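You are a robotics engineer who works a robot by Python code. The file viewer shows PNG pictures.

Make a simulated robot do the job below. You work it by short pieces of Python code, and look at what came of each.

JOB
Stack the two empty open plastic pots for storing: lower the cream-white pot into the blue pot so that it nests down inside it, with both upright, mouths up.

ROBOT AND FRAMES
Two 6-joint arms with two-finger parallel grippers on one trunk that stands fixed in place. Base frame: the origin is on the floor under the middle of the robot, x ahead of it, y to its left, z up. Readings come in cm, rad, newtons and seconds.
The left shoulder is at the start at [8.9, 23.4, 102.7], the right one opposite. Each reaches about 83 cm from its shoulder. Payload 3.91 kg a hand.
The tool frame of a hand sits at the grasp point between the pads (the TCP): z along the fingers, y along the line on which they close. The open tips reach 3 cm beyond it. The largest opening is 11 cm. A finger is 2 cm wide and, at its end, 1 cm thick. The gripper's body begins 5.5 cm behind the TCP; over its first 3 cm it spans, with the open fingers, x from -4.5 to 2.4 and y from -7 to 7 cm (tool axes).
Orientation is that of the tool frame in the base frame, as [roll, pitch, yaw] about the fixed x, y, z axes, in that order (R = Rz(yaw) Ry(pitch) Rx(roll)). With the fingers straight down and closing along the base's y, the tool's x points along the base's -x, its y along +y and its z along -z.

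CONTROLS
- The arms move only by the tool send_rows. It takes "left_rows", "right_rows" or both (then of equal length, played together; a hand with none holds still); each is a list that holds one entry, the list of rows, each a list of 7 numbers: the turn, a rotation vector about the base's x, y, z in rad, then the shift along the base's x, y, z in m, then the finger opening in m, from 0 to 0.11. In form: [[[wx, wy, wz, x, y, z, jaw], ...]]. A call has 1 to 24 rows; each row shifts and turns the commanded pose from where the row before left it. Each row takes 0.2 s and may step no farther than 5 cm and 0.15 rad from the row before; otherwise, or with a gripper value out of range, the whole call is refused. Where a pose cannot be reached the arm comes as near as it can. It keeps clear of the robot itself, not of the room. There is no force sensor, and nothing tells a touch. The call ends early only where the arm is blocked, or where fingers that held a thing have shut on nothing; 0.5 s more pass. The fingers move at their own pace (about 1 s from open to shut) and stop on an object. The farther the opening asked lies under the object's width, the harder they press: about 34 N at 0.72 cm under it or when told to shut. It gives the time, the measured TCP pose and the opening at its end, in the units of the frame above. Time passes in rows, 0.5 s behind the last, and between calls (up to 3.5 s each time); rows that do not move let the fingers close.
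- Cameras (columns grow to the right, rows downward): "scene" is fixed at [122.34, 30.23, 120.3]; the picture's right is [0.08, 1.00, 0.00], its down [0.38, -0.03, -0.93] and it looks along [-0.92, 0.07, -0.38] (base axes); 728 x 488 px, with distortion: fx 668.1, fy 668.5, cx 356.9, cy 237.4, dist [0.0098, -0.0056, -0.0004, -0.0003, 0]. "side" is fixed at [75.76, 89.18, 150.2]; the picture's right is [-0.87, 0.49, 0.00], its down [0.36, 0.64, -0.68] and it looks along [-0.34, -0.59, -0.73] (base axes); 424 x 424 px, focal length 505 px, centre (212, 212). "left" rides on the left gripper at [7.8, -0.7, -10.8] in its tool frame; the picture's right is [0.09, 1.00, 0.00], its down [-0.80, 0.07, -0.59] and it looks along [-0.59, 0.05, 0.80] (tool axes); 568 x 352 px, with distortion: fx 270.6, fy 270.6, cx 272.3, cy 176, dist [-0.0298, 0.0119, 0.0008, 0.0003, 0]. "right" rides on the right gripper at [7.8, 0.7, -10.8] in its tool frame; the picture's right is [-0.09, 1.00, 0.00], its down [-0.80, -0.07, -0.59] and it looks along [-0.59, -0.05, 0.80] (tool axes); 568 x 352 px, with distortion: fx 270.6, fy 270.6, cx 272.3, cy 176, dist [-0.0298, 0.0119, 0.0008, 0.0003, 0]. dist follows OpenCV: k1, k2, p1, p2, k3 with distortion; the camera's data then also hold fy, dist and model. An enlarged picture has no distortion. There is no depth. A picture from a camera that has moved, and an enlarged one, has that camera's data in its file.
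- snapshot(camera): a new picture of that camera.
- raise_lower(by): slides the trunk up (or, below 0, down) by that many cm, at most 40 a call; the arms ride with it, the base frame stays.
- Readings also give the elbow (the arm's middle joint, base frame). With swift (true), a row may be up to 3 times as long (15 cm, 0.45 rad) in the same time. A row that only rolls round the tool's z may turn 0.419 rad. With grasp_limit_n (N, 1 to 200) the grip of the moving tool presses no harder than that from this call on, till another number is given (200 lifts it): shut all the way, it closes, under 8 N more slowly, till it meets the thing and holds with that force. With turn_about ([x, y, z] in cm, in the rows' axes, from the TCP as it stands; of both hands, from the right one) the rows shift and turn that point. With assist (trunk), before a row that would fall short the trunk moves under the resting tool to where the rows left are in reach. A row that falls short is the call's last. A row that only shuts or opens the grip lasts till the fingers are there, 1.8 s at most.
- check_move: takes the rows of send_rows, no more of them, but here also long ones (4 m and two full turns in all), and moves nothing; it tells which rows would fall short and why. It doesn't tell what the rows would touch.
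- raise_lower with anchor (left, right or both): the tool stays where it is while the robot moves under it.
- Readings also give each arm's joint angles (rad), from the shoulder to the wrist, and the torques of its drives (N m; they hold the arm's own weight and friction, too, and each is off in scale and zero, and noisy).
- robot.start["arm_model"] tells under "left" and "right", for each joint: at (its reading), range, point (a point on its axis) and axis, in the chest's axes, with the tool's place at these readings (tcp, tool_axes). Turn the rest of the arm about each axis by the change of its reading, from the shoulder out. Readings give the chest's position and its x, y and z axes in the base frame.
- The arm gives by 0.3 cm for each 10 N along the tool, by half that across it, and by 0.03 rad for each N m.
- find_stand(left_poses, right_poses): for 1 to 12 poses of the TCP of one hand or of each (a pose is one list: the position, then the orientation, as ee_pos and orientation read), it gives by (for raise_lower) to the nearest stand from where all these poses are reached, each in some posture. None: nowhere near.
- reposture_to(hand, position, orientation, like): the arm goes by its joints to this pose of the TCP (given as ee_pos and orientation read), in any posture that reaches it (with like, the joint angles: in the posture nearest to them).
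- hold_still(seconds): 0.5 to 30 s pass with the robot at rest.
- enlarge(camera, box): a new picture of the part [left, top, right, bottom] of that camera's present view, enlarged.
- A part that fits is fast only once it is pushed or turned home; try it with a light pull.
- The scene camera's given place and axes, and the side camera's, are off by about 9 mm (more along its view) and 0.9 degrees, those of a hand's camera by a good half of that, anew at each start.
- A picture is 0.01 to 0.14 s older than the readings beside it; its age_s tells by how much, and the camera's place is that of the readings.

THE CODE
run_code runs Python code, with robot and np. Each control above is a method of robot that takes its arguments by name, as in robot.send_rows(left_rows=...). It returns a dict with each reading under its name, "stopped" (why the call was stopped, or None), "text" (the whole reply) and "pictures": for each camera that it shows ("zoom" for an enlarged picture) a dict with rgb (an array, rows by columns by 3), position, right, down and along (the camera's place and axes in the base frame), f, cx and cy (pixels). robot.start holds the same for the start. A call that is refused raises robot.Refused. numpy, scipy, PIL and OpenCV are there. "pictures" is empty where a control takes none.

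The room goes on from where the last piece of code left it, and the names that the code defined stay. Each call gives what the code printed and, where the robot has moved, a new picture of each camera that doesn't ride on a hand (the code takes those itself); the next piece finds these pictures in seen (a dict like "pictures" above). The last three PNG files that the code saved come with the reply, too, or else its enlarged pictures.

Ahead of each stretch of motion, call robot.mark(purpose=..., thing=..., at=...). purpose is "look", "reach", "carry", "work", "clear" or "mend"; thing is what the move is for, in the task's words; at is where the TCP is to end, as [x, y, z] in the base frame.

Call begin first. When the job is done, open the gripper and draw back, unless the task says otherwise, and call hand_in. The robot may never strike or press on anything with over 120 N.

Request:
begin()

```text
The code runs in /workdir/runs/start0.
t: 0.0
left_ee_pos: [30.97, 38.74, 103.29]
left_orientation: [3.141, -0.002, 3.14]
left_opening: 10.99
left_joint angles: [0.524, 1.955, 0.0, 2.199, 2.192, -1.754, 0.719]
left_joint torques: [6.44, 11.68, -0.37, -3.46, -0.04, 0.03, -0.09]
left_elbow: [8.42, 55.6, 116.3]
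right_ee_pos: [59.03, 11.27, 109.45]
right_orientation: [-3.141, -0.002, 3.141]
right_opening: 10.99
right_joint angles: [2.08, -0.182, 0.0, 0.117, 0.485, -2.004, 0.635]
right_joint torques: [17.32, 6.9, -0.69, 3.35, -0.25, 0.29, 0.06]
right_elbow: [36.23, -4.4, 118.22]
trunk travel left (down, up): [-52.0, 42.0]
chest position: [0.3, 0.22, 102.48]
chest axes: [[1.0, 0.0, -0.0036], [0.0, 1.0, -0.0028], [0.0036, 0.0028, 1.0]]
at 0 s; pictures: scene, side
```

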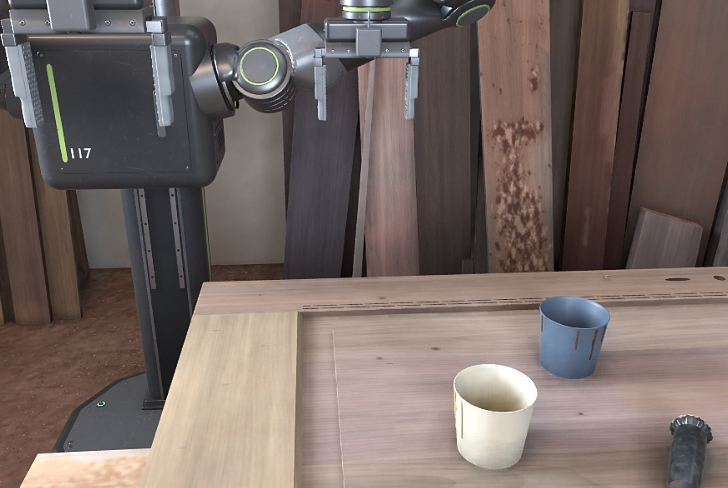

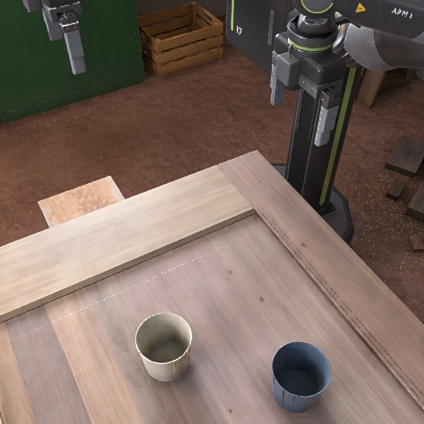

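```python
print(robot.start.keys())
for k,v in robot.start['pictures'].items():
    print(k,{a:b for a,b in v.items() if a!='rgb'})
print(robot.start['arm_model'])
from PIL import Image
z1=robot.enlarge(camera='scene',box=[430,280,640,488])
z2=robot.enlarge(camera='side',box=[120,280,350,424])
s=robot.snapshot(camera='left')
for n,z in (('z1',z1),('z2',z2),('l',s)):
    for k,v in z['pictures'].items():
        print(n,k,v['rgb'].shape,{a:b for a,b in v.items() if a!='rgb'})
        Image.fromarray(v['rgb']).save(n+'.png')
```

```text
dict_keys(['stopped', 'text', 't', 'left_ee_pos', 'left_orientation', 'left_opening', 'left_joint angles', 'left_joint torques', 'left_elbow', 'right_ee_pos', 'right_orientation', 'right_opening', 'right_joint angles', 'right_joint torques', 'right_elbow', 'trunk travel left (down, up)', 'chest position', 'chest axes', 'pictures', 'arm_model'])
scene {'position': array([122.34,  30.23, 120.3 ]), 'right': array([0.0756, 0.9971, 0.    ]), 'down': array([ 0.3777, -0.0286, -0.9255]), 'along': array([-0.9228,  0.07  , -0.3788]), 'f': 668.1, 'cx': 356.9, 'cy': 237.4, 'fy': 668.5, 'dist': array([ 0.0098, -0.0056, -0.0004, -0.0003,  0.    ]), 'model': 'radial', 'age_s': 0.021}
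right {'position': array([ 51.35,  11.98, 120.24]), 'right': array([ 9.030e-02,  9.959e-01, -6.000e-04]), 'down': array([ 0.8011, -0.0722,  0.5942]), 'along': array([ 0.5918, -0.0542, -0.8043]), 'f': 270.6, 'cx': 272.3, 'cy': 176.0, 'fy': 270.6, 'dist': array([-0.0298,  0.0119,  0.0008,  0.0003,  0.    ]), 'model': 'radial', 'age_s': 0.049}
left {'position': array([ 23.17,  37.93, 114.25]), 'right': array([-8.720e-02,  9.962e-01, -6.000e-04]), 'down': array([0.8014, 0.0705, 0.594 ]), 'along': array([ 0.5917,  0.0513, -0.8044]), 'f': 270.6, 'cx': 272.3, 'cy': 176.0, 'fy': 270.6, 'dist': array([-0.0298,  0.0119,  0.0008,  0.0003,  0.    ]), 'model': 'radial', 'age_s': 0.036}
side {'position': array([ 75.76,  89.18, 150.2 ]), 'right': array([-0.8708,  0.4916,  0.    ]), 'down': array([ 0.3597,  0.6371, -0.6817]), 'along': array([-0.3351, -0.5936, -0.7316]), 'f': 504.6, 'cx': 212.0, 'cy': 212.0, 'age_s': 0.03}
{'left': {'at': [0.52412, 1.95547, 0.0, 2.19946, 2.19126, -1.75353, 0.7182], 'range': [[-1.15192, 2.96706], [-0.40143, 2.56563], [0.0, 0.0], [0.03491, 2.51327], [-2.86234, 2.86234], [-2.00713, 2.00713], [-3.00197, 3.00197]], 'point': [[7.63, 16.21, 0.09], [8.5, 23.16, 0.34], [7.78, 32.93, 4.12], [7.83, 55.47, 13.92], [15.59, 50.81, 16.77], [30.17, 38.02, 20.37], [30.2, 38.05, 14.87]], 'axis': [[0.0009, -0.9682, -0.2501], [0.864, -0.1252, 0.4877], [0.0, 0.0, 0.0], [0.4988, 0.3446, -0.7953], [-0.7391, 0.6484, -0.1827], [-0.6584, -0.7527, -0.0079], [-0.0059, -0.0053, 1.0]], 'slides': [False, False, False, False, False, False, False], 'tcp': [30.28, 38.13, 1.37], 'tool_axes': [[-1.0, 0.0004, -0.0059], [0.0004, 1.0, 0.0053], [0.0059, 0.0053, -1.0]]}, 'right': {'at': [2.08078, -0.18239, 0.0, 0.11676, 0.48573, -2.00346, 0.63495], 'range': [[-1.15192, 2.96706], [-0.40143, 2.56563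], [0.0, 0.0], [0.03491, 2.51327], [-2.86234, 2.86234], [-2.00713, 2.00713], [-3.00197, 3.00197]], 'point': [[7.63, -16.79, 0.0], [9.14, -23.15, 2.48], [17.44, -17.75, 5.95], [35.85, -4.71, 15.72], [43.77, -0.04, 18.08], [58.14, 10.53, 26.48], [58.17, 10.56, 20.98]], 'axis': [[-0.0009, -0.9696, 0.2447], [0.4911, -0.2136, -0.8445], [0.0, 0.0, 0.0], [0.3642, -0.8303, 0.4218], [0.7287, 0.5361, 0.4262], [0.5928, -0.8053, -0.0005], [0.0058, 0.0049, -1.0]], 'slides': [False, False, False, False, False, False, False], 'tcp': [58.25, 10.62, 7.48], 'tool_axes': [[-1.0, 0.0004, -0.0058], [0.0004, 1.0, 0.0049], [0.0058, 0.0049, -1.0]]}}
z1 zoom (485, 728, 3) {'position': array([122.34,  30.23, 120.3 ]), 'right': array([0.0756, 0.9971, 0.    ]), 'down': array([ 0.3777, -0.0286, -0.9255]), 'along': array([-0.9228,  0.07  , -0.3788]), 'f': 1561.6, 'cx': -51.9, 'cy': -99.6, 'age_s': 0.021}
z2 zoom (424, 424, 3) {'position': array([ 75.76,  89.18, 150.2 ]), 'right': array([-0.8708,  0.4916,  0.    ]), 'down': array([ 0.3597,  0.6371, -0.6817]), 'along': array([-0.3351, -0.5936, -0.7316]), 'f': 930.3, 'cx': 169.6, 'cy': 33.2, 'age_s': 0.03}
l left (352, 568, 3) {'position': array([ 23.17,  37.93, 114.25]), 'right': array([-8.720e-02,  9.962e-01, -6.000e-04]), 'down': array([0.8014, 0.0705, 0.594 ]), 'along': array([ 0.5917,  0.0513, -0.8044]), 'f': 270.6, 'cx': 272.3, 'cy': 176.0, 'fy': 270.6, 'dist': array([-0.0298,  0.0119,  0.0008,  0.0003,  0.    ]), 'model': 'radial', 'age_s': 0.036}
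at 0 s; pictures: z1.png, z2.png, l.png
```

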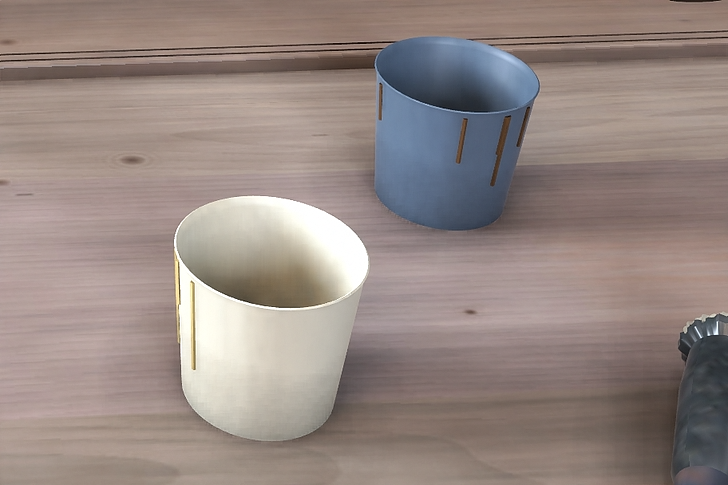

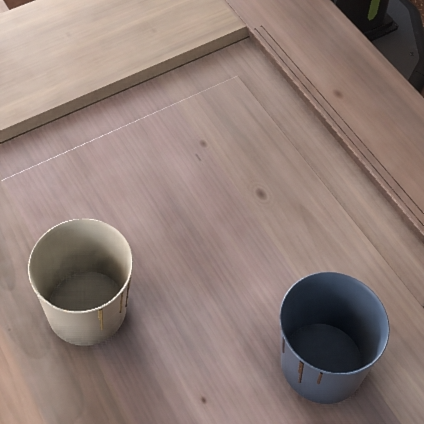

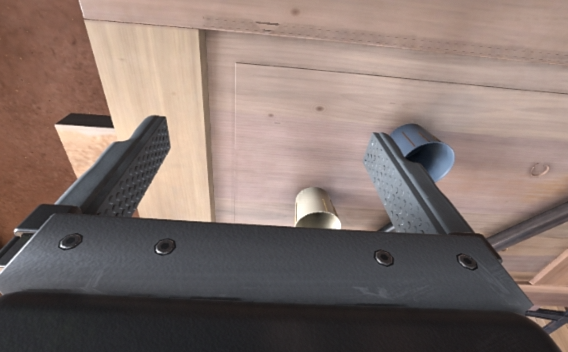

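```python
Z={}
def zoom(name,cam,box):
    z=robot.enlarge(camera=cam,box=box)['pictures']['zoom']
    Z[name]=z
    Image.fromarray(z['rgb']).save(name+'.png')
    print(name,z['rgb'].shape,{a:b for a,b in z.items() if a in('f','cx','cy')})
zoom('sc_c','scene',[410,355,583,471])
zoom('sc_b','scene',[505,290,645,384])
zoom('sd_c','side',[124,306,204,386])
zoom('sd_b','side',[261,336,341,416])
Image.fromarray(np.hstack([Z['sd_c']['rgb'],Z['sd_b']['rgb']])).save('sd.png')
import os
os.remove('sd_c.png');os.remove('sd_b.png')
```

```text
sc_c (485, 728, 3) {'f': 2800.1, 'cx': -220.8, 'cy': -492.4}
sc_b (485, 728, 3) {'f': 3455.4, 'cx': -763.0, 'cy': -272.1}
sd_c (424, 424, 3) {'f': 2674.5, 'cx': 466.4, 'cy': -498.2}
sd_b (424, 424, 3) {'f': 2674.5, 'cx': -259.7, 'cy': -657.2}
at 0 s; pictures: sc_c.png, sc_b.png, sd.png
```

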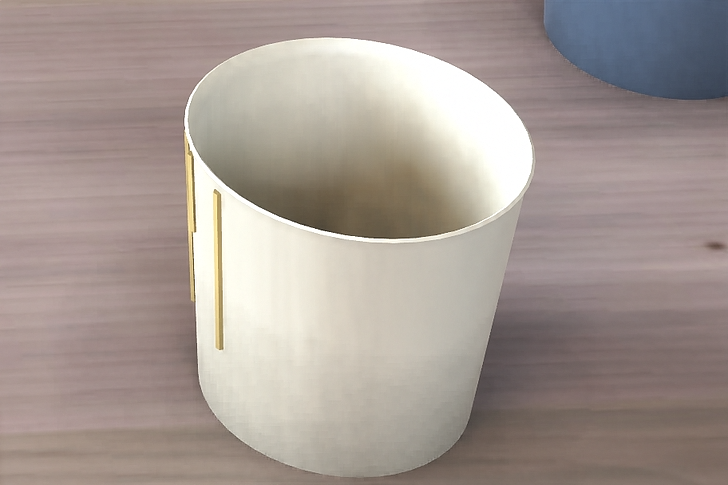

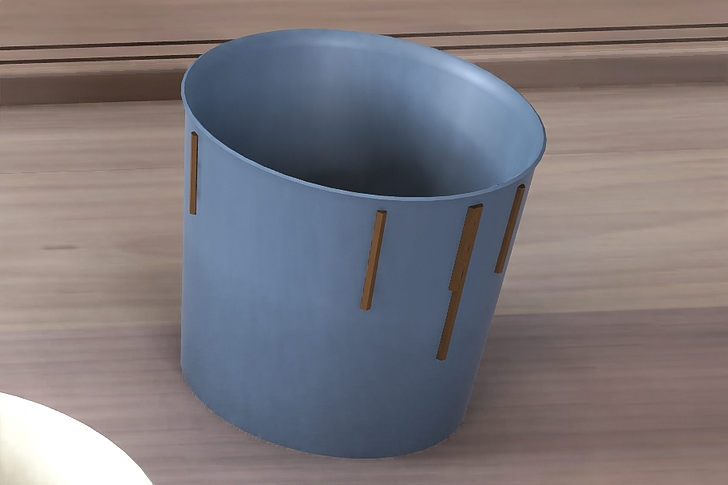

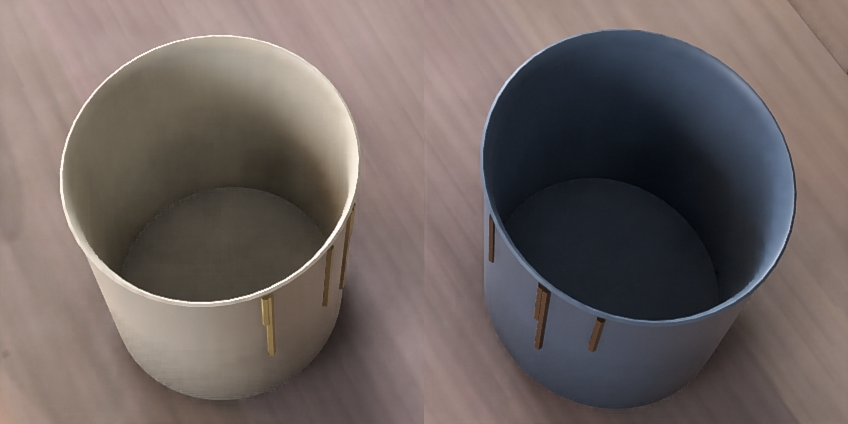

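```python
from scipy.optimize import least_squares
import cv2
def ray(c,u,v):
    x=(u-c['cx'])/c['f']; y=(v-c['cy'])/c.get('fy',c['f'])
    if c.get('dist') is not None:
        p=cv2.undistortPoints(np.array([[[x,y]]],float),np.eye(3),np.array(c['dist']))[0,0]; x,y=p
    d=c['right']*x+c['down']*y+c['along']; return d/np.linalg.norm(d)
def proj(c,P):
    d=np.atleast_2d(P)-c['position']
    z=d@c['along']; x=d@c['right']/z; y=d@c['down']/z
    if c.get('dist') is not None:
        k1,k2,p1,p2,k3=c['dist']; r2=x*x+y*y; k=1+k1*r2+k2*r2**2+k3*r2**3
        x,y=x*k+2*p1*x*y+p2*(r2+2*x*x), y*k+p1*(r2+2*y*y)+2*p2*x*y
    return np.c_[x*c['f']+c['cx'],y*c.get('fy',c['f'])+c['cy']]
def onz(c,u,v,z):
    d=ray(c,u,v); return c['position']+d*(z-c['position'][2])/d[2]
pts={
 'c':{'rim':{'sc_c':[(184,122),(200,78),(250,50),(330,37),(400,48),(460,69),(515,111),(535,160),(520,198),(470,230),(390,243),(300,229),(230,192),(196,157)],
             'sd_c':[(220,35),(150,49),(90,96),(61,178),(85,251),(130,288),(200,305),(270,293),(330,245),(359,160),(340,93),(290,50)]},
      'bot':{'sc_c':[(203,395),(230,432),(290,466),(360,477),(420,466),(455,443)],'sd_c':[(140,368),(175,392),(220,400),(280,385),(315,357)]}},
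 'b':{'rim':{'sc_b':[(181,90),(200,55),(250,34),(310,28),(400,38),(470,63),(525,99),(547,140),(532,170),(480,194),(410,202),(330,191),(250,163),(200,127)],
             'sd_b':[(620-424,29),(560-424,42),(505-424,86),(481-424,160),(500-424,236),(560-424,299),(660-424,325),(730-424,307),(780-424,256),(797-424,190),(770-424,106),(700-424,46)]},
      'bot':{'sc_b':[(185,385),(220,419),(280,446),(360,459),(420,452),(455,433)],'sd_b':[(500-424,346),(545-424,390),(615-424,408),(675-424,392),(710-424,361)]}}}
fit={}
for n in pts:
  for part in pts[n]:
    def res(p):
        r=[]
        for k,l in pts[n][part].items():
            for u,v in l:
                q=onz(Z[k],u,v,p[2]); r.append(np.hypot(q[0]-p[0],q[1]-p[1])-p[3])
        return r
    s=least_squares(res,[55,50,75,5]); fit[n,part]=s.x
    print(n,part,s.x.round(2),np.std(s.fun).round(3))
    for k,l in pts[n][part].items():
        def res1(p): return [np.hypot(*(onz(Z[k],u,v,s.x[2])[:2]-p[:2]))-p[2] for u,v in l]
        t=least_squares(res1,s.x[[0,1,3]]); print('   ',k,t.x.round(2),np.std(t.fun).round(3))
```

```text
c rim [62.48 50.06 77.56  4.52] 0.172
    sc_c [62.33 49.89  4.51] 0.038
    sd_c [62.63 50.25  4.52] 0.031
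c bot [62.44 50.01 70.1   4.15] 0.148
    sc_c [63.03 49.63  3.59] 0.007
    sd_c [62.77 50.54  3.69] 0.008
b rim [46.45 65.16 77.57  4.54] 0.192
    sc_b [46.3  64.97  4.54] 0.06
    sd_b [46.64 65.36  4.53] 0.044
b bot [56054.49  8171.05    69.67 56589.34] 1.653
    sc_b [ 54738.67 -14507.06  56597.41] 0.917
    sd_b [48362.92 29545.54 56597.21] 1.178
at 0 s; pictures: none, as the robot has not moved
```

```python
zoom('f1','scene',[290,20,450,127])
zoom('f2','side',[255,55,355,155])
r=robot.snapshot(camera='right')['pictures']['right']; Z['right0']=r
Image.fromarray(r['rgb']).save('r.png')
# per-camera: bottom circle on the same axis as the rim
for n in pts:
  for k in pts[n]['rim']:
    zr=77.56
    t=least_squares(lambda p:[np.hypot(*(onz(Z[k],u,v,zr)[:2]-p[:2]))-p[2] for u,v in pts[n]['rim'][k]],fit[n,'rim'][[0,1,3]]).x
    b=least_squares(lambda p:[np.hypot(*(onz(Z[k],u,v,p[0])[:2]-t[:2]))-p[1] for u,v in pts[n]['bot'][k]],[70,3.6])
    print(n,k,t.round(2),b.x.round(2),np.std(b.fun).round(3))
```

```text
f1 (485, 728, 3) {'f': 3038.0, 'cx': 304.4, 'cy': 986.5}
f2 (424, 424, 3) {'f': 2139.6, 'cx': -182.3, 'cy': 665.7}
c sc_c [62.33 49.89  4.51] [69.51  3.64] 0.02
c sd_c [62.63 50.25  4.52] [69.62  3.78] 0.024
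b sc_b [46.28 64.98  4.54] [69.48  3.73] 0.034
b sd_b [46.64 65.36  4.53] [69.38  3.69] 0.07
at 0 s; pictures: f1.png, f2.png, r.png
```

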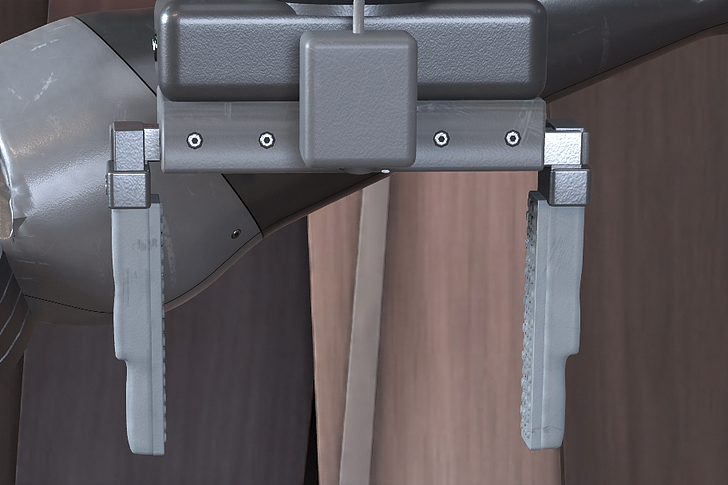

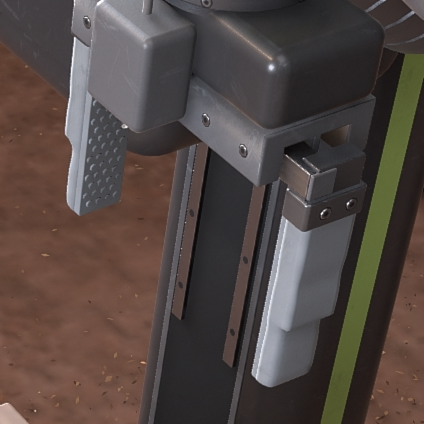

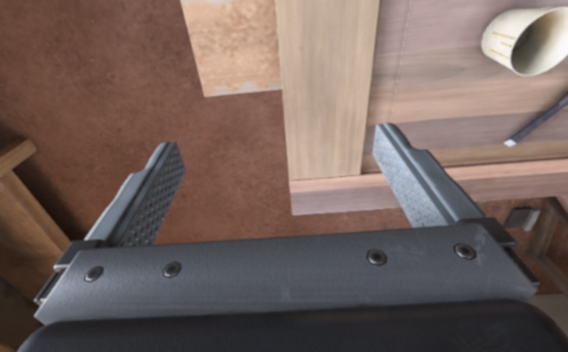

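```python
from scipy.spatial.transform import Rotation as Rot
def pose(r,h='left'):
    return np.array(r[h+'_ee_pos']),Rot.from_euler('xyz',r[h+'_orientation']).as_matrix()
def tips(r,h='left',op=None):
    p,R=pose(r,h); o=(op or r[h+'_opening'])/2
    return np.array([p+R@np.array([x,s*(o+t),3]) for s in(-1,1) for x,t in((-1,0),(-1,1),(1,1),(1,0))])
for k in('f1','f2'):
    print(k,proj(Z[k],tips(robot.start)).round(0).tolist())
zoom('f3','scene',[0,20,200,153])
zoom('f4','side',[20,0,110,90])
for k in('f3','f4'):
    print(k,proj(Z[k],tips(robot.start,'right')).round(0).tolist())
L0=s['pictures']['left'] if isinstance(s,dict) and 'pictures' in s else robot.snapshot(camera='left')['pictures']['left']
def circ(x,y,z,r,n=120):
    a=np.linspace(0,2*np.pi,n); return np.c_[x+r*np.cos(a),y+r*np.sin(a),np.full(n,z)]
def overlay(c,curves,name,sc=2,col=(255,0,0)):
    im=cv2.resize(c['rgb'],None,fx=sc,fy=sc,interpolation=cv2.INTER_CUBIC)
    for cu in curves:
        for u,v in proj(c,cu):
            if abs(u)<5000 and abs(v)<5000: cv2.circle(im,(int(round((u+.5)*sc-.5)),int(round((v+.5)*sc-.5))),1,col,-1)
    if name: Image.fromarray(im).save(name)
    return im
cur=[circ(62.48,50.06,77.56,4.52,50),circ(62.48,50.06,69.5,3.7,50),circ(46.45,65.16,77.56,4.52,50),circ(46.45,65.16,69.5,3.7,50)]
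a=overlay(L0,cur+[tips(robot.start)],None);b=overlay(Z['right0'],cur+[tips(robot.start,'right')],None)
Image.fromarray(np.vstack([a[:500],b[:400]])).save('ov.png')
p0,R0=pose(robot.start)
wp=[[62.5,50.06,86],[62.5,50.06,79],[62.5,50.06,90],[46.45,65.16,90],[46.45,65.16,81]]
rows=[];q=p0
for w in wp:
    rows.append([0,0,0,*((np.array(w)-q)/100),0.11]);q=np.array(w)
print(robot.check_move(left_rows=[rows])['text'])
```

```text
f1 [[177.0, 463.0], [144.0, 464.0], [142.0, 450.0], [175.0, 449.0], [540.0, 457.0], [573.0, 457.0], [563.0, 443.0], [531.0, 443.0]]
f2 [[88.0, 225.0], [73.0, 213.0], [115.0, 198.0], [129.0, 211.0], [258.0, 381.0], [275.0, 396.0], [319.0, 379.0], [302.0, 364.0]]
f3 (485, 728, 3) {'f': 2441.2, 'cx': 1300.0, 'cy': 792.2}
f4 (424, 424, 3) {'f': 2377.3, 'cx': 904.5, 'cy': 998.8}
f3 [[136.0, 391.0], [95.0, 392.0], [125.0, 374.0], [165.0, 374.0], [584.0, 384.0], [624.0, 384.0], [638.0, 366.0], [599.0, 367.0]]
f4 [[157.0, 205.0], [149.0, 193.0], [201.0, 180.0], [210.0, 192.0], [256.0, 348.0], [266.0, 362.0], [323.0, 346.0], [312.0, 332.0]]
left hand would fall short: row 1, 2, 3, 4, 5 (row 1: joint 2 at its end (1 is at the shoulder); short by 22.4 cm and 0.0 rad; another posture of the arm reaches the last pose; with assist the robot looks for a place from which the rows are in reach)
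at 0 s; pictures: scene, side, f3.png, f4.png, ov.png
```

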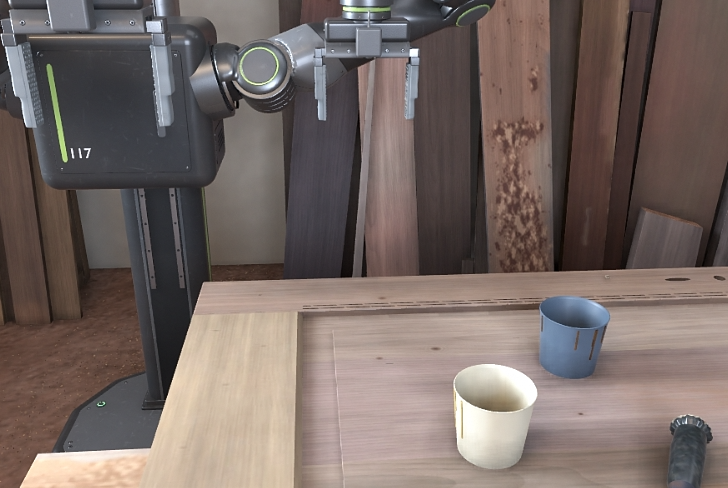

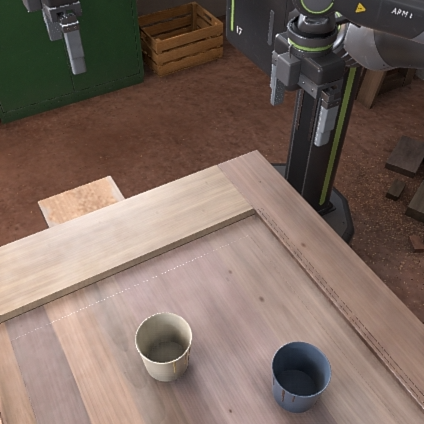

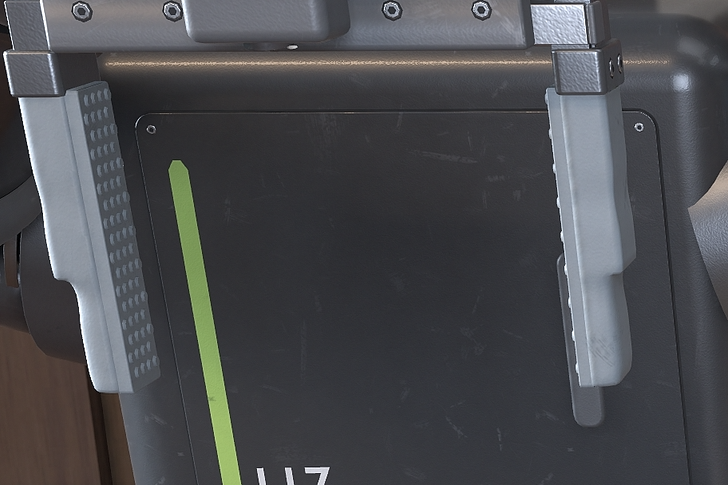

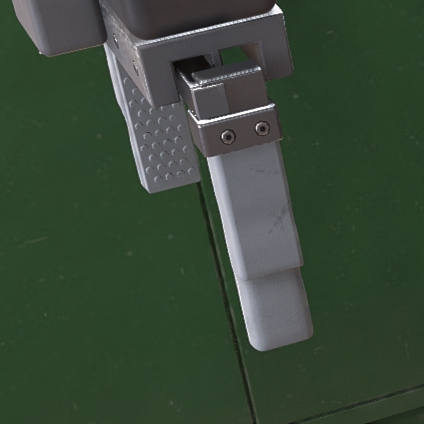

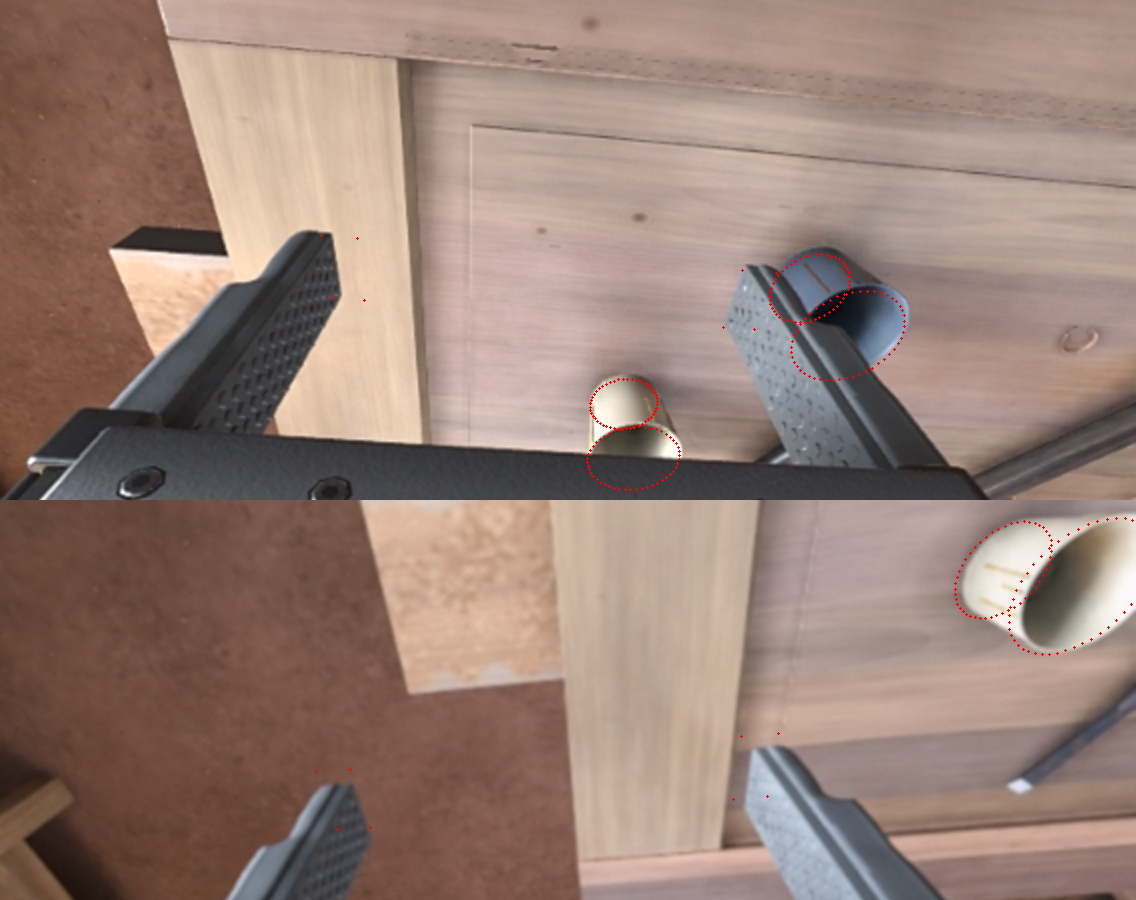

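```python
AM=robot.start['arm_model']
CP=np.array(robot.start['chest position']);CA=np.array(robot.start['chest axes']).T
def fk(q,h='left',dz=0,allp=False):
    m=AM[h];R=np.eye(3);t=np.zeros(3);P=[]
    for i in range(7):
        a=np.array(m['axis'][i]);p=np.array(m['point'][i])
        P.append(CP+CA@(R@p+t)+[0,0,dz])
        if i==2: continue
        Ri=Rot.from_rotvec(a/np.linalg.norm(a)*(q[i]-m['at'][i])).as_matrix()
        t=R@(p-Ri@p)+t;R=R@Ri
    pos=CP+CA@(R@np.array(m['tcp'])+t)+[0,0,dz];Rt=CA@R@np.array(m['tool_axes']).T
    return (pos,Rt,np.array(P)) if allp else (pos,Rt)
idx=[0,1,3,4,5,6]
def ik(p,R,q0,h='left',dz=0):
    lo=np.array(AM[h]['range'])[idx,0];hi=np.array(AM[h]['range'])[idx,1]
    def f(x):
        q=np.zeros(7);q[idx]=x;a,b=fk(q,h,dz)
        return np.r_[a-p,30*Rot.from_matrix(b@R.T).as_rotvec()]
    s=least_squares(f,np.clip(np.array(q0)[idx],lo+1e-4,hi-1e-4),bounds=(lo,hi),max_nfev=60)
    q=np.zeros(7);q[idx]=s.x;return q,np.linalg.norm(s.fun)
rng=np.random.default_rng(0)
def allik(p,R,h='left',dz=0,n=30):
    out=[];rg=np.array(AM[h]['range'])
    for i in range(n):
        q,e=ik(np.array(p),R,rng.uniform(rg[:,0],rg[:,1]),h,dz)
        if e<0.05 and not any(np.abs(q-o).max()<0.03 for o in out): out.append(q)
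    return out
q0=np.array(robot.start['left_joint angles'])
print(fk(q0,allp=True))
for w in [p0]+wp:
    print(w)
    for q in allik(w,R0): print('   ',q.round(2),fk(q,allp=True)[2][3].round(1))
print(robot.find_stand(left_poses=[list(w)+[np.pi,0,np.pi] for w in wp])['text'])
```

```text
(array([ 30.58040679,  38.35074017, 103.63168435]), array([[-1.00002281e+00, -4.14732110e-04,  1.44971916e-03],
       [-4.53723477e-04,  1.00001664e+00,  1.62700868e-03],
       [-1.45254811e-03,  1.62401682e-03, -1.00003948e+00]]), array([[  7.930324  ,  16.430252  , 102.497144  ],
       [  8.80104409,  23.38097785, 102.72445075],
       [  8.09724566,  33.16322889, 106.47582956],
       [  8.18869701,  55.73461152, 116.20333832],
       [ 15.95979113,  51.08570554, 119.04127078],
       [ 30.55496923,  38.31052682, 122.63245921],
       [ 30.56049267,  38.32032529, 117.13224987]]))
[ 30.97  38.74 103.29]
    [ 0.51  1.94  0.    2.19 -0.97  1.76 -2.43] [  8.5  55.9 115.7]
    [ 0.62  1.8   0.    2.19  2.14 -1.9   0.81] [ 11.1  57.1 111.9]
    [ 0.61  1.8   0.    2.19 -1.    1.9  -2.34] [ 11.   57.1 112. ]
    [ 0.51  1.94  0.    2.19  2.17 -1.76  0.71] [  8.5  55.9 115.8]
[62.5, 50.06, 86]
[62.5, 50.06, 79]
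    [ 0.92  0.71  0.    0.87  0.53 -1.9  -0.23] [35.5 42.7 90.3]
    [ 0.92  0.71  0.    0.87 -2.61  1.9   2.91] [35.5 42.7 90.3]
[62.5, 50.06, 90]
[46.45, 65.16, 90]
    [-1.02  2.46  0.    0.99  2.85 -1.14 -0.66] [ 25.3  48.1 119.3]
    [-1.01  2.46  0.    0.99 -0.29  1.14  2.48] [ 25.3  48.1 119.3]
[46.45, 65.16, 81]
    [ 0.49  1.19  0.    1.13  1.06 -1.85 -0.31] [20.2 55.1 92.9]
    [ 0.49  1.19  0.    1.13 -2.08  1.85  2.84] [20.2 55.1 92.9]
by: None
at 0 s; pictures: scene, side
```

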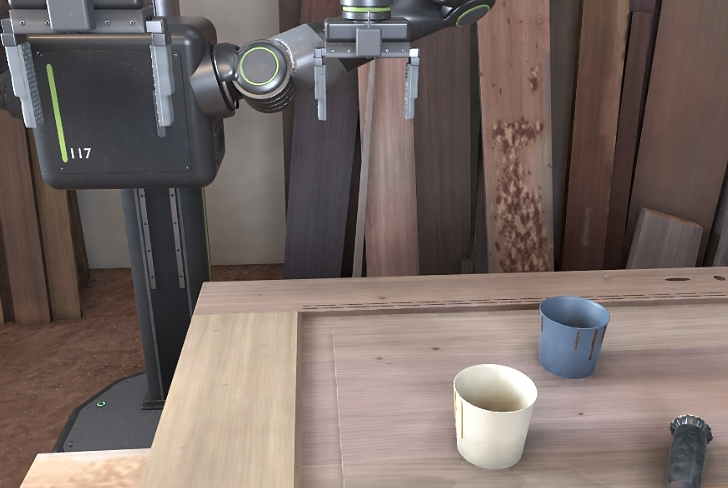

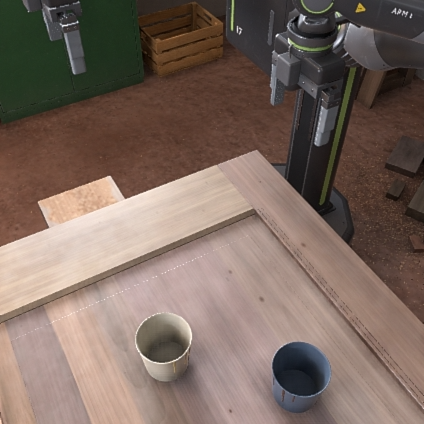

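```python
qa=np.array([0.92,0.71,0,0.87,0.53,-1.9,-0.23])
for dz in (0,5,8,10,12,15,20,25):
    print('dz',dz)
    for w in wp:
        q,e=ik(np.array(w),R0,qa,dz=dz);print('   ',w,q.round(2),round(e,2))
for w in wp: print(w,robot.find_stand(left_poses=[list(w)+[np.pi,0,np.pi]])['text'])
```

```text
dz 0
    [62.5, 50.06, 86] [ 1.04  0.75  0.    0.86  0.53 -2.01 -0.24] 0.56
    [62.5, 50.06, 79] [ 0.92  0.71  0.    0.87  0.53 -1.9  -0.23] 0.0
    [62.5, 50.06, 90] [ 1.17  0.76  0.    0.71  0.46 -2.01 -0.3 ] 1.86
    [46.45, 65.16, 90] [ 0.63  1.27  0.    1.13  1.09 -2.01 -0.3 ] 0.45
    [46.45, 65.16, 81] [ 0.49  1.19  0.    1.13  1.06 -1.85 -0.31] 0.0
dz 5
    [62.5, 50.06, 86] [ 0.95  0.73  0.    0.88  0.54 -1.94 -0.23] 0.0
    [62.5, 50.06, 79] [ 0.87  0.68  0.    0.81  0.52 -1.79 -0.25] 0.0
    [62.5, 50.06, 90] [ 1.01  0.75  0.    0.88  0.54 -2.01 -0.23] 0.16
    [46.45, 65.16, 90] [ 0.55  1.23  0.    1.13  1.07 -1.93 -0.3 ] 0.0
    [46.45, 65.16, 81] [ 0.43  1.13  0.    1.09  1.01 -1.77 -0.33] 0.0
dz 8
    [62.5, 50.06, 86] [ 0.91  0.71  0.    0.86  0.53 -1.88 -0.23] 0.0
    [62.5, 50.06, 79] [ 0.86  0.65  0.    0.75  0.5  -1.72 -0.27] 0.0
    [62.5, 50.06, 90] [ 0.96  0.73  0.    0.89  0.54 -1.96 -0.23] 0.0
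    [46.45, 65.16, 90] [ 0.5   1.2   0.    1.13  1.06 -1.87 -0.3 ] 0.0
    [46.45, 65.16, 81] [ 0.42  1.09  0.    1.06  0.98 -1.71 -0.35] 0.0
dz 10
    [62.5, 50.06, 86] [ 0.89  0.69  0.    0.84  0.52 -1.84 -0.24] 0.0
    [62.5, 50.06, 79] [ 0.85  0.64  0.    0.7   0.49 -1.66 -0.28] 0.0
    [62.5, 50.06, 90] [ 0.94  0.72  0.    0.88  0.54 -1.92 -0.23] 0.0
    [46.45, 65.16, 90] [ 0.47  1.18  0.    1.12  1.05 -1.84 -0.31] 0.0
    [46.45, 65.16, 81] [ 0.41  1.06  0.    1.03  0.96 -1.68 -0.37] 0.0
dz 12
    [62.5, 50.06, 86] [ 0.87  0.68  0.    0.81  0.52 -1.79 -0.25] 0.0
    [62.5, 50.06, 79] [ 0.85  0.62  0.    0.64  0.48 -1.6  -0.3 ] 0.0
    [62.5, 50.06, 90] [ 0.91  0.71  0.    0.86  0.53 -1.88 -0.23] 0.0
    [46.45, 65.16, 90] [ 0.45  1.15  0.    1.11  1.03 -1.8  -0.32] 0.0
    [46.45, 65.16, 81] [ 0.4   1.03  0.    0.99  0.93 -1.64 -0.39] 0.0
dz 15
    [62.5, 50.06, 86] [ 0.86  0.65  0.    0.75  0.5  -1.72 -0.27] 0.0
    [62.5, 50.06, 79] [ 0.87  0.6   0.    0.52  0.46 -1.5  -0.33] 0.0
    [62.5, 50.06, 90] [ 0.88  0.68  0.    0.82  0.52 -1.82 -0.25] 0.0
    [46.45, 65.16, 90] [ 0.43  1.11  0.    1.08  1.   -1.75 -0.34] 0.0
    [46.45, 65.16, 81] [ 0.4   0.98  0.    0.93  0.89 -1.58 -0.42] 0.0
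dz 20
    [62.5, 50.06, 86] [ 0.85  0.62  0.    0.6   0.48 -1.57 -0.31] 0.0
    [62.5, 50.06, 79] [ 0.98  0.56  0.    0.12  0.44 -1.22 -0.44] 0.47
    [62.5, 50.06, 90] [ 0.85  0.65  0.    0.73  0.5  -1.69 -0.28] 0.0
    [46.45, 65.16, 90] [ 0.4   1.04  0.    1.01  0.94 -1.66 -0.38] 0.0
    [46.45, 65.16, 81] [ 0.43  0.91  0.    0.78  0.83 -1.47 -0.5 ] 0.0
dz 25
    [62.5, 50.06, 86] [ 0.93  0.57  0.    0.29  0.44 -1.34 -0.4 ] 0.0
    [62.5, 50.06, 79] [ 0.92  0.53  0.    0.12  0.45 -1.12 -0.43] 2.32
    [62.5, 50.06, 90] [ 0.86  0.61  0.    0.56  0.47 -1.54 -0.32] 0.0
    [46.45, 65.16, 90] [ 0.41  0.97  0.    0.91  0.88 -1.56 -0.44] 0.0
    [46.45, 65.16, 81] [ 0.5   0.84  0.    0.55  0.77 -1.32 -0.61] 0.0
[62.5, 50.06, 86] by: 10.0
[62.5, 50.06, 79] by: 0.0
[62.5, 50.06, 90] by: 10.0
[46.45, 65.16, 90] by: 0.0
[46.45, 65.16, 81] by: 0.0
at 0 s; pictures: scene, side
```

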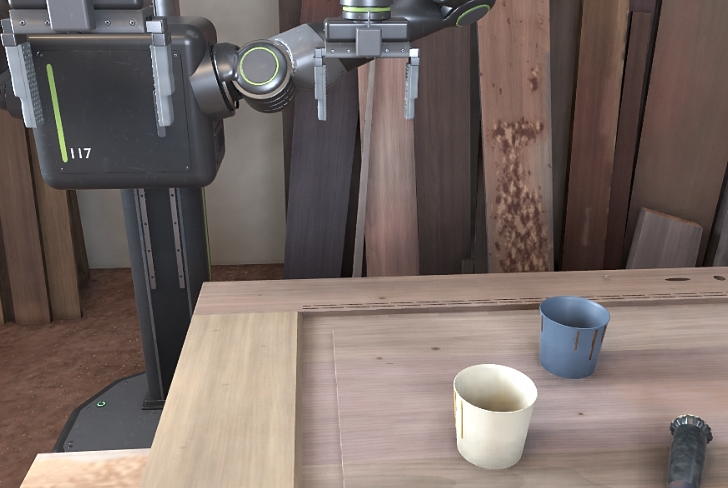

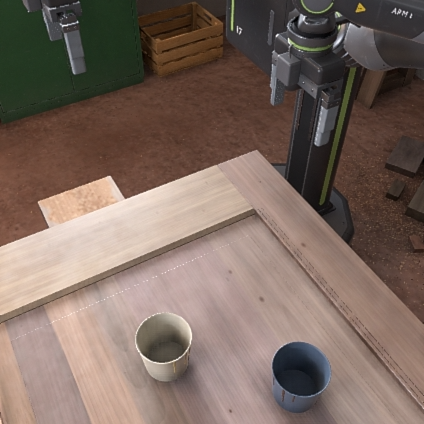

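```python
q1,e=ik(np.array([62.4,50.2,86]),R0,qa,dz=10)
for t in np.linspace(0,1,11):
    p,R,P=fk(q0+(q1-q0)*t,dz=10,allp=True)
    print(round(t,1),p.round(1),R[:,2].round(2),P[3].round(1),P[5].round(1))
print(q1)
```

```text
0.0 [ 30.6  38.4 113.6] [ 0.  0. -1.] [  8.2  55.7 126.2] [ 30.6  38.3 132.6]
0.1 [ 35.8  41.2 114.5] [ 0.16 -0.04 -0.99] [ 10.4  57.  122.7] [ 32.9  41.9 133.3]
0.2 [ 40.7  44.4 114.9] [ 0.28 -0.07 -0.96] [ 12.9  57.6 119.2] [ 35.4  45.6 133.1]
0.3 [ 45.   47.7 114.4] [ 0.36 -0.08 -0.93] [ 15.6  57.7 115.8] [ 38.1  49.1 132. ]
0.4 [ 49.   50.8 112.8] [ 0.41 -0.07 -0.91] [ 18.4  57.1 112.5] [ 41.1  52.2 130. ]
0.5 [ 52.5  53.5 110. ] [ 0.43 -0.06 -0.9 ] [ 21.4  56.  109.5] [ 44.4  54.6 127.2]
0.6 [ 55.6  55.2 106.2] [ 0.4  -0.05 -0.91] [ 24.4  54.3 106.7] [ 48.   56.2 123.6]
0.7 [ 58.3  55.8 101.6] [ 0.34 -0.04 -0.94] [ 27.3  52.  104.3] [ 51.7  56.6 119.4]
0.8 [60.3 55.2 96.4] [ 0.25 -0.03 -0.97] [ 30.1  49.3 102.2] [ 55.5  55.8 114.8]
0.9 [61.7 53.3 91.1] [ 0.14 -0.02 -0.99] [ 32.7  46.  100.4] [ 59.1  53.6 109.9]
1.0 [62.4 50.2 86. ] [-0.  0. -1.] [35.1 42.4 99.1] [ 62.4  50.2 105. ]
[ 0.88867545  0.69512545  0.          0.83895521  0.52701981 -1.83800317
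 -0.24262789]
at 0 s; pictures: none, as the robot has not moved
```

```python
robot.mark(purpose='reach',thing='cream-white pot',at=[62.4,50.2,79.2])
r=robot.raise_lower(by=10);print(r['text'])
r=robot.reposture_to(hand='left',position=[62.4,50.2,86],orientation=[np.pi,0,np.pi],like=q1.tolist());print(r['text'])
r1=r
L1=robot.snapshot(camera='left')['pictures']['left']
overlay(L1,cur+[tips(r)],'ov.png')
zoom('a1','scene',[370,270,640,480]);zoom('a2','side',[90,230,250,390])
for k in('a1','a2'): overlay(Z[k],cur[:1]+[tips(r)],k+'.png')
```

```text
t: 1.7
left_ee_pos: [31.21, 38.75, 113.38]
left_orientation: [3.141, -0.004, 3.14]
left_opening: 10.99
left_joint angles: [0.522, 1.953, 0.0, 2.201, 2.19, -1.754, 0.721]
left_joint torques: [6.89, 12.21, -0.43, -3.54, 0.1, -0.08, -0.09]
left_elbow: [8.44, 55.69, 126.1]
right_ee_pos: [59.15, 11.27, 119.39]
right_orientation: [-3.139, -0.002, 3.141]
right_opening: 10.99
right_joint angles: [2.077, -0.183, 0.0, 0.12, 0.485, -2.004, 0.637]
right_joint torques: [17.79, 7.26, -0.59, 3.3, -0.16, 0.19, 0.07]
right_elbow: [36.19, -4.36, 127.95]
trunk travel left (down, up): [-62.0, 32.0]
chest position: [0.47, 0.23, 112.58]
chest axes: [[1.0, 0.0, -0.0039], [0.0, 1.0, -0.003], [0.0039, 0.003, 1.0]]
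t: 5.5
left_ee_pos: [62.33, 50.19, 85.98]
left_orientation: [-3.137, 0.001, -3.14]
left_opening: 10.99
left_joint angles: [0.864, 0.705, 0.0, 0.904, 0.553, -1.866, -0.213]
left_joint torques: [25.31, 11.8, -0.24, 3.12, -0.11, -0.05, -0.1]
left_elbow: [34.64, 42.74, 98.44]
right_ee_pos: [59.15, 11.43, 119.49]
right_orientation: [-3.139, -0.002, 3.141]
right_opening: 10.99
right_joint angles: [2.08, -0.183, 0.0, 0.124, 0.485, -2.009, 0.639]
right_joint torques: [17.12, 7.31, -0.61, 3.31, -0.26, 0.31, 0.08]
right_elbow: [36.39, -4.44, 128.08]
trunk travel left (down, up): [-62.0, 32.0]
chest position: [0.65, 0.27, 112.63]
chest axes: [[1.0, 0.0, -0.0051], [0.0, 1.0, -0.0027], [0.0051, 0.0027, 1.0]]
a1 (485, 728, 3) {'f': 1546.8, 'cx': 21.5, 'cy': -75.6}
a2 (424, 424, 3) {'f': 1337.2, 'cx': 323.3, 'cy': -47.7}
at 6 s; pictures: scene, side, ov.png, a1.png, a2.png
```

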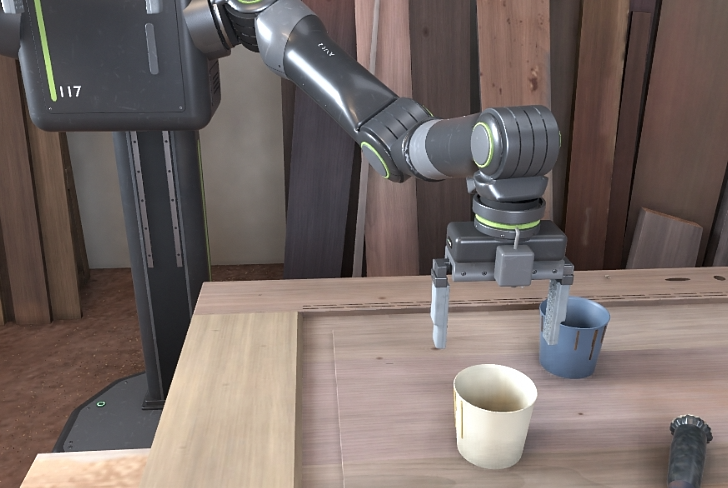

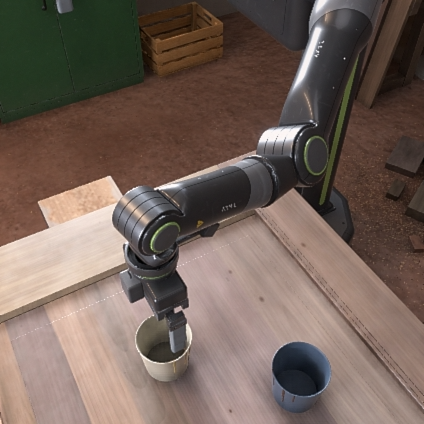

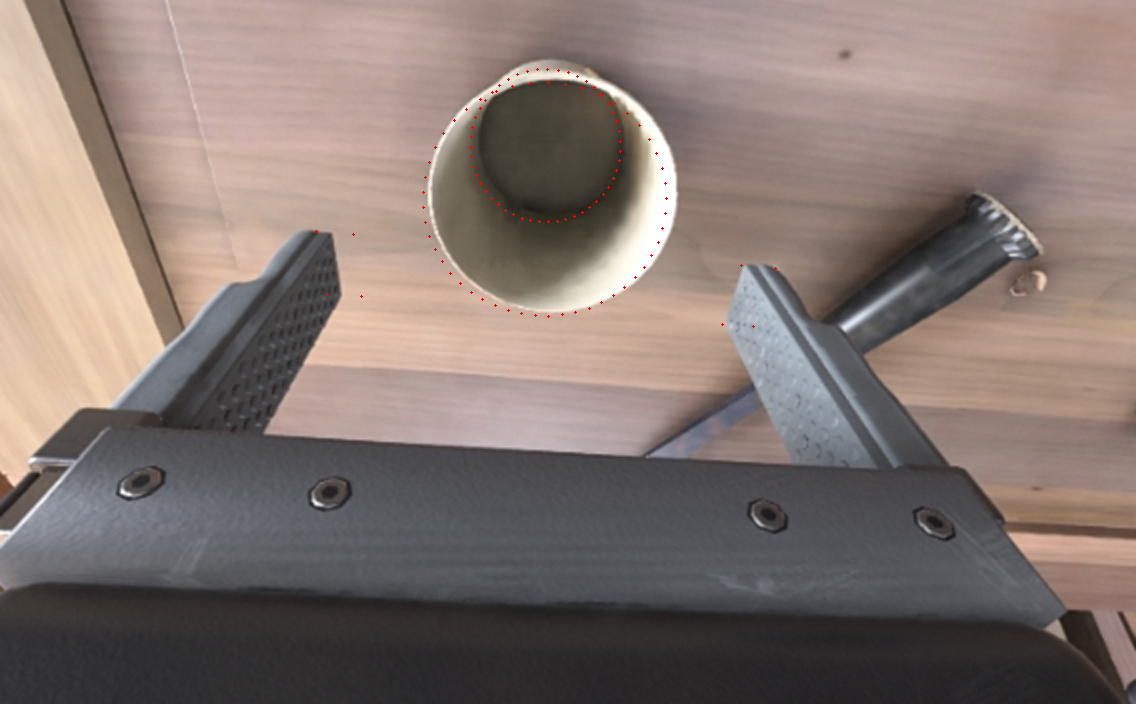

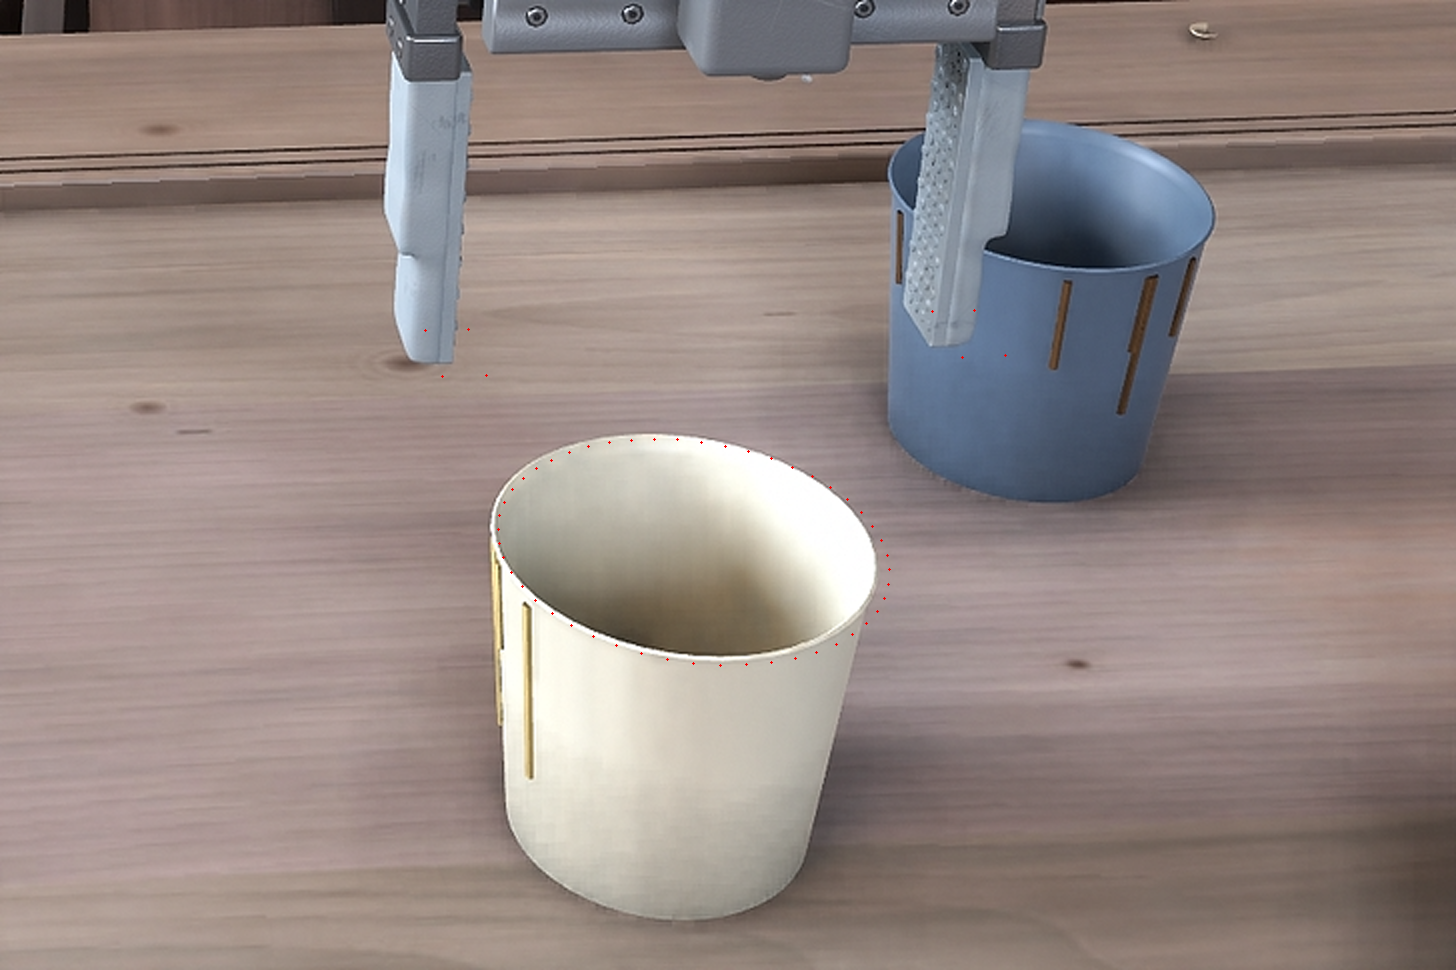

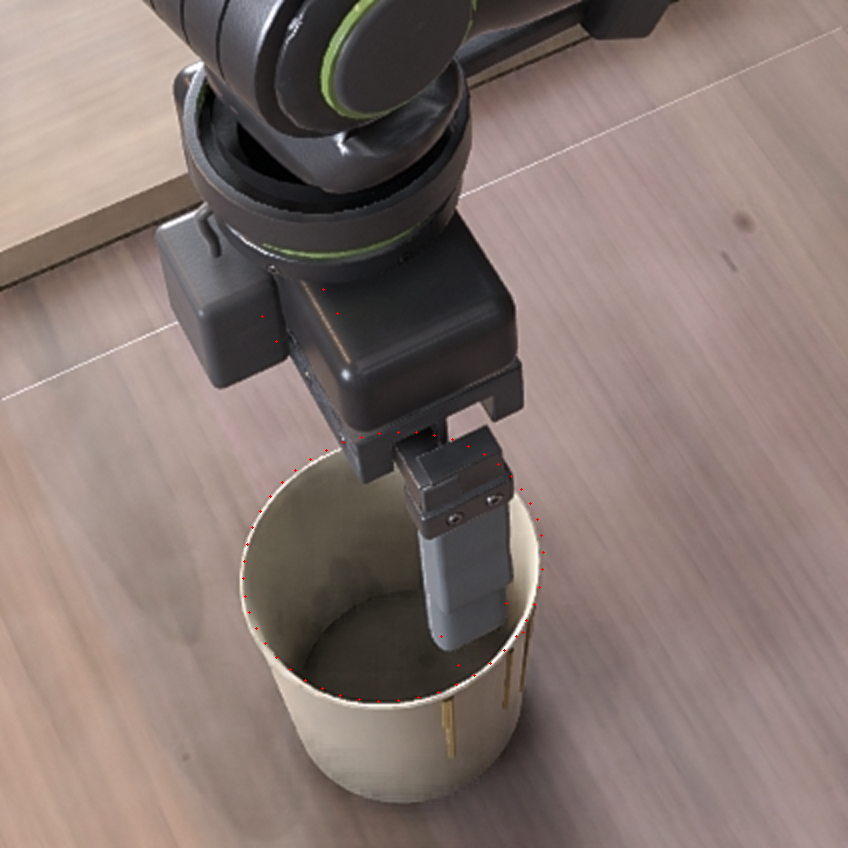

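```python
Z['z1']=z1['pictures']['zoom'];Z['z2']=z2['pictures']['zoom'];Z['L0']=L0;Z['L1']=L1
camof={'z1':0,'sc_c':0,'sc_b':0,'f1':0,'f3':0,'a1':0,'z2':1,'sd_c':1,'sd_b':1,'f2':1,'f4':1,'a2':1,'L0':2,'L1':2}
def corr(c,e):
    A=np.array([c['right'],c['down'],c['along']]).T
    B=A@Rot.from_rotvec(e[3:]).as_matrix()
    d=dict(c);d['position']=c['position']+A@e[:3];d['right'],d['down'],d['along']=B.T;return d
h=lambda u,v:((u+.5)/2-.5,(v+.5)/2-.5)
T0=tips(robot.start);TR=tips(robot.start,'right');T1=tips(r1)
known=[('f1',T0[0],(164,455)),('f1',T0[4],(528,449)),('f2',T0[0],(79,215)),('f2',T0[3],(121,200)),
('f3',TR[0],(133,393)),('f3',TR[4],(580,386)),('f4',TR[0],(148,193)),('f4',TR[3],(200,181)),
('a1',T1[0],h(453,363)),('a1',T1[4],h(930,346)),('a1',T1[7],h(904,303)),('a2',(T1[5]+T1[6])/2,h(474,641)),
('L1',T1[3],h(331,233)),('L1',T1[0],h(341,295)),('L1',T1[7],h(748,265)),('L1',T1[4],h(727,323))]
feat=[[('z1',(132,160)),('z2',(261,194)),('L0',h(639,217))],[('z2',(203,143)),('L0',h(542,231)),('a1',h(147,407))],[('z1',(470,312)),('z2',(204,400)),('L1',h(845,54))]]
pts['c']['rim']['L1']=[h(*x) for x in[(428,195),(440,146),(470,104),(677,190),(665,137),(635,98),(660,255),(615,298),(555,313),(500,301),(450,260)]]
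pts['b']['rim']['L0']=[h(*x) for x in[(910,315),(895,290),(860,284),(830,292),(900,345),(872,368)]]
pts['c']['bot']['L1']=[h(*x) for x in[(550,59),(520,66),(585,67)]]
def perp(c,uv,P):
    d=ray(c,*uv);w=P-c['position'];e=w-d*(w@d);return [e@c['right'],e@c['down']]
def BA(x):
    E=x[:18].reshape(3,6);cx,cy,bx,by,zc,zb,rc,rb,zt,r0c,r0b=x[18:29];F=x[29:].reshape(-1,2)
    C={k:corr(Z[k],E[i]) for k,i in camof.items()}
    r=list((E/np.array([[.6,.6,1,.01,.01,.01]]*2+[[.35,.35,.6,.006,.006,.006]])).ravel())
    for k,P,uv in known: r+=list(np.array(perp(C[k],uv,P))/(0.04 if k=='L1' else 0.08))
    for f,P in zip(feat,F):
        for k,uv in f: r+=list(np.array(perp(C[k],uv,np.r_[P,zt]))/(0.2 if k=='L0' else .08))
    for n,(X,Y,z,rr,r0) in (('c',(cx,cy,zc,rc,r0c)),('b',(bx,by,zb,rb,r0b))):
        for part,zz,R_ in(('rim',z,rr),('bot',zt,r0)):
            for k,l in pts[n][part].items():
                for uv in l: r.append((np.hypot(*(onz(C[k],*uv,zz)[:2]-[X,Y]))-R_)/(0.3 if k=='L0' else 0.1 if part=='rim' else .2))
    return np.array(r)
x0=np.r_[np.zeros(18),62.5,50,46.4,65.2,77.5,77.5,4.5,4.5,69.5,3.7,3.7,np.ravel([onz(Z[f[0][0]],*f[0][1],69.5)[:2] for f in feat])]
S=least_squares(BA,x0);E=S.x[:18].reshape(3,6)
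print(E.round(3));print(S.x[18:29].round(2),np.sqrt(np.mean(S.fun**2)),np.abs(S.fun).max())
print(np.sqrt(np.diag(np.linalg.inv(S.jac.T@S.jac)))[18:29].round(2))
zoom('lc','left',[170,20,390,165])
```

```text
[[ 0.63  -0.697 -0.86  -0.012 -0.003 -0.003]
 [ 0.432 -0.145 -0.008 -0.006 -0.001 -0.   ]
 [ 0.083 -0.187  0.948 -0.005  0.006  0.004]]
[62.49 50.61 46.38 65.73 77.22 77.18  4.52  4.55 69.    3.68  3.77] 0.539945950082308 1.6629143894873928
[0.04 0.03 0.08 0.06 0.05 0.07 0.02 0.02 0.08 0.06 0.08]
lc (351, 568, 3) {'f': 645.1, 'cx': 265.4, 'cy': 377.2}
at 6 s; pictures: lc.png
```

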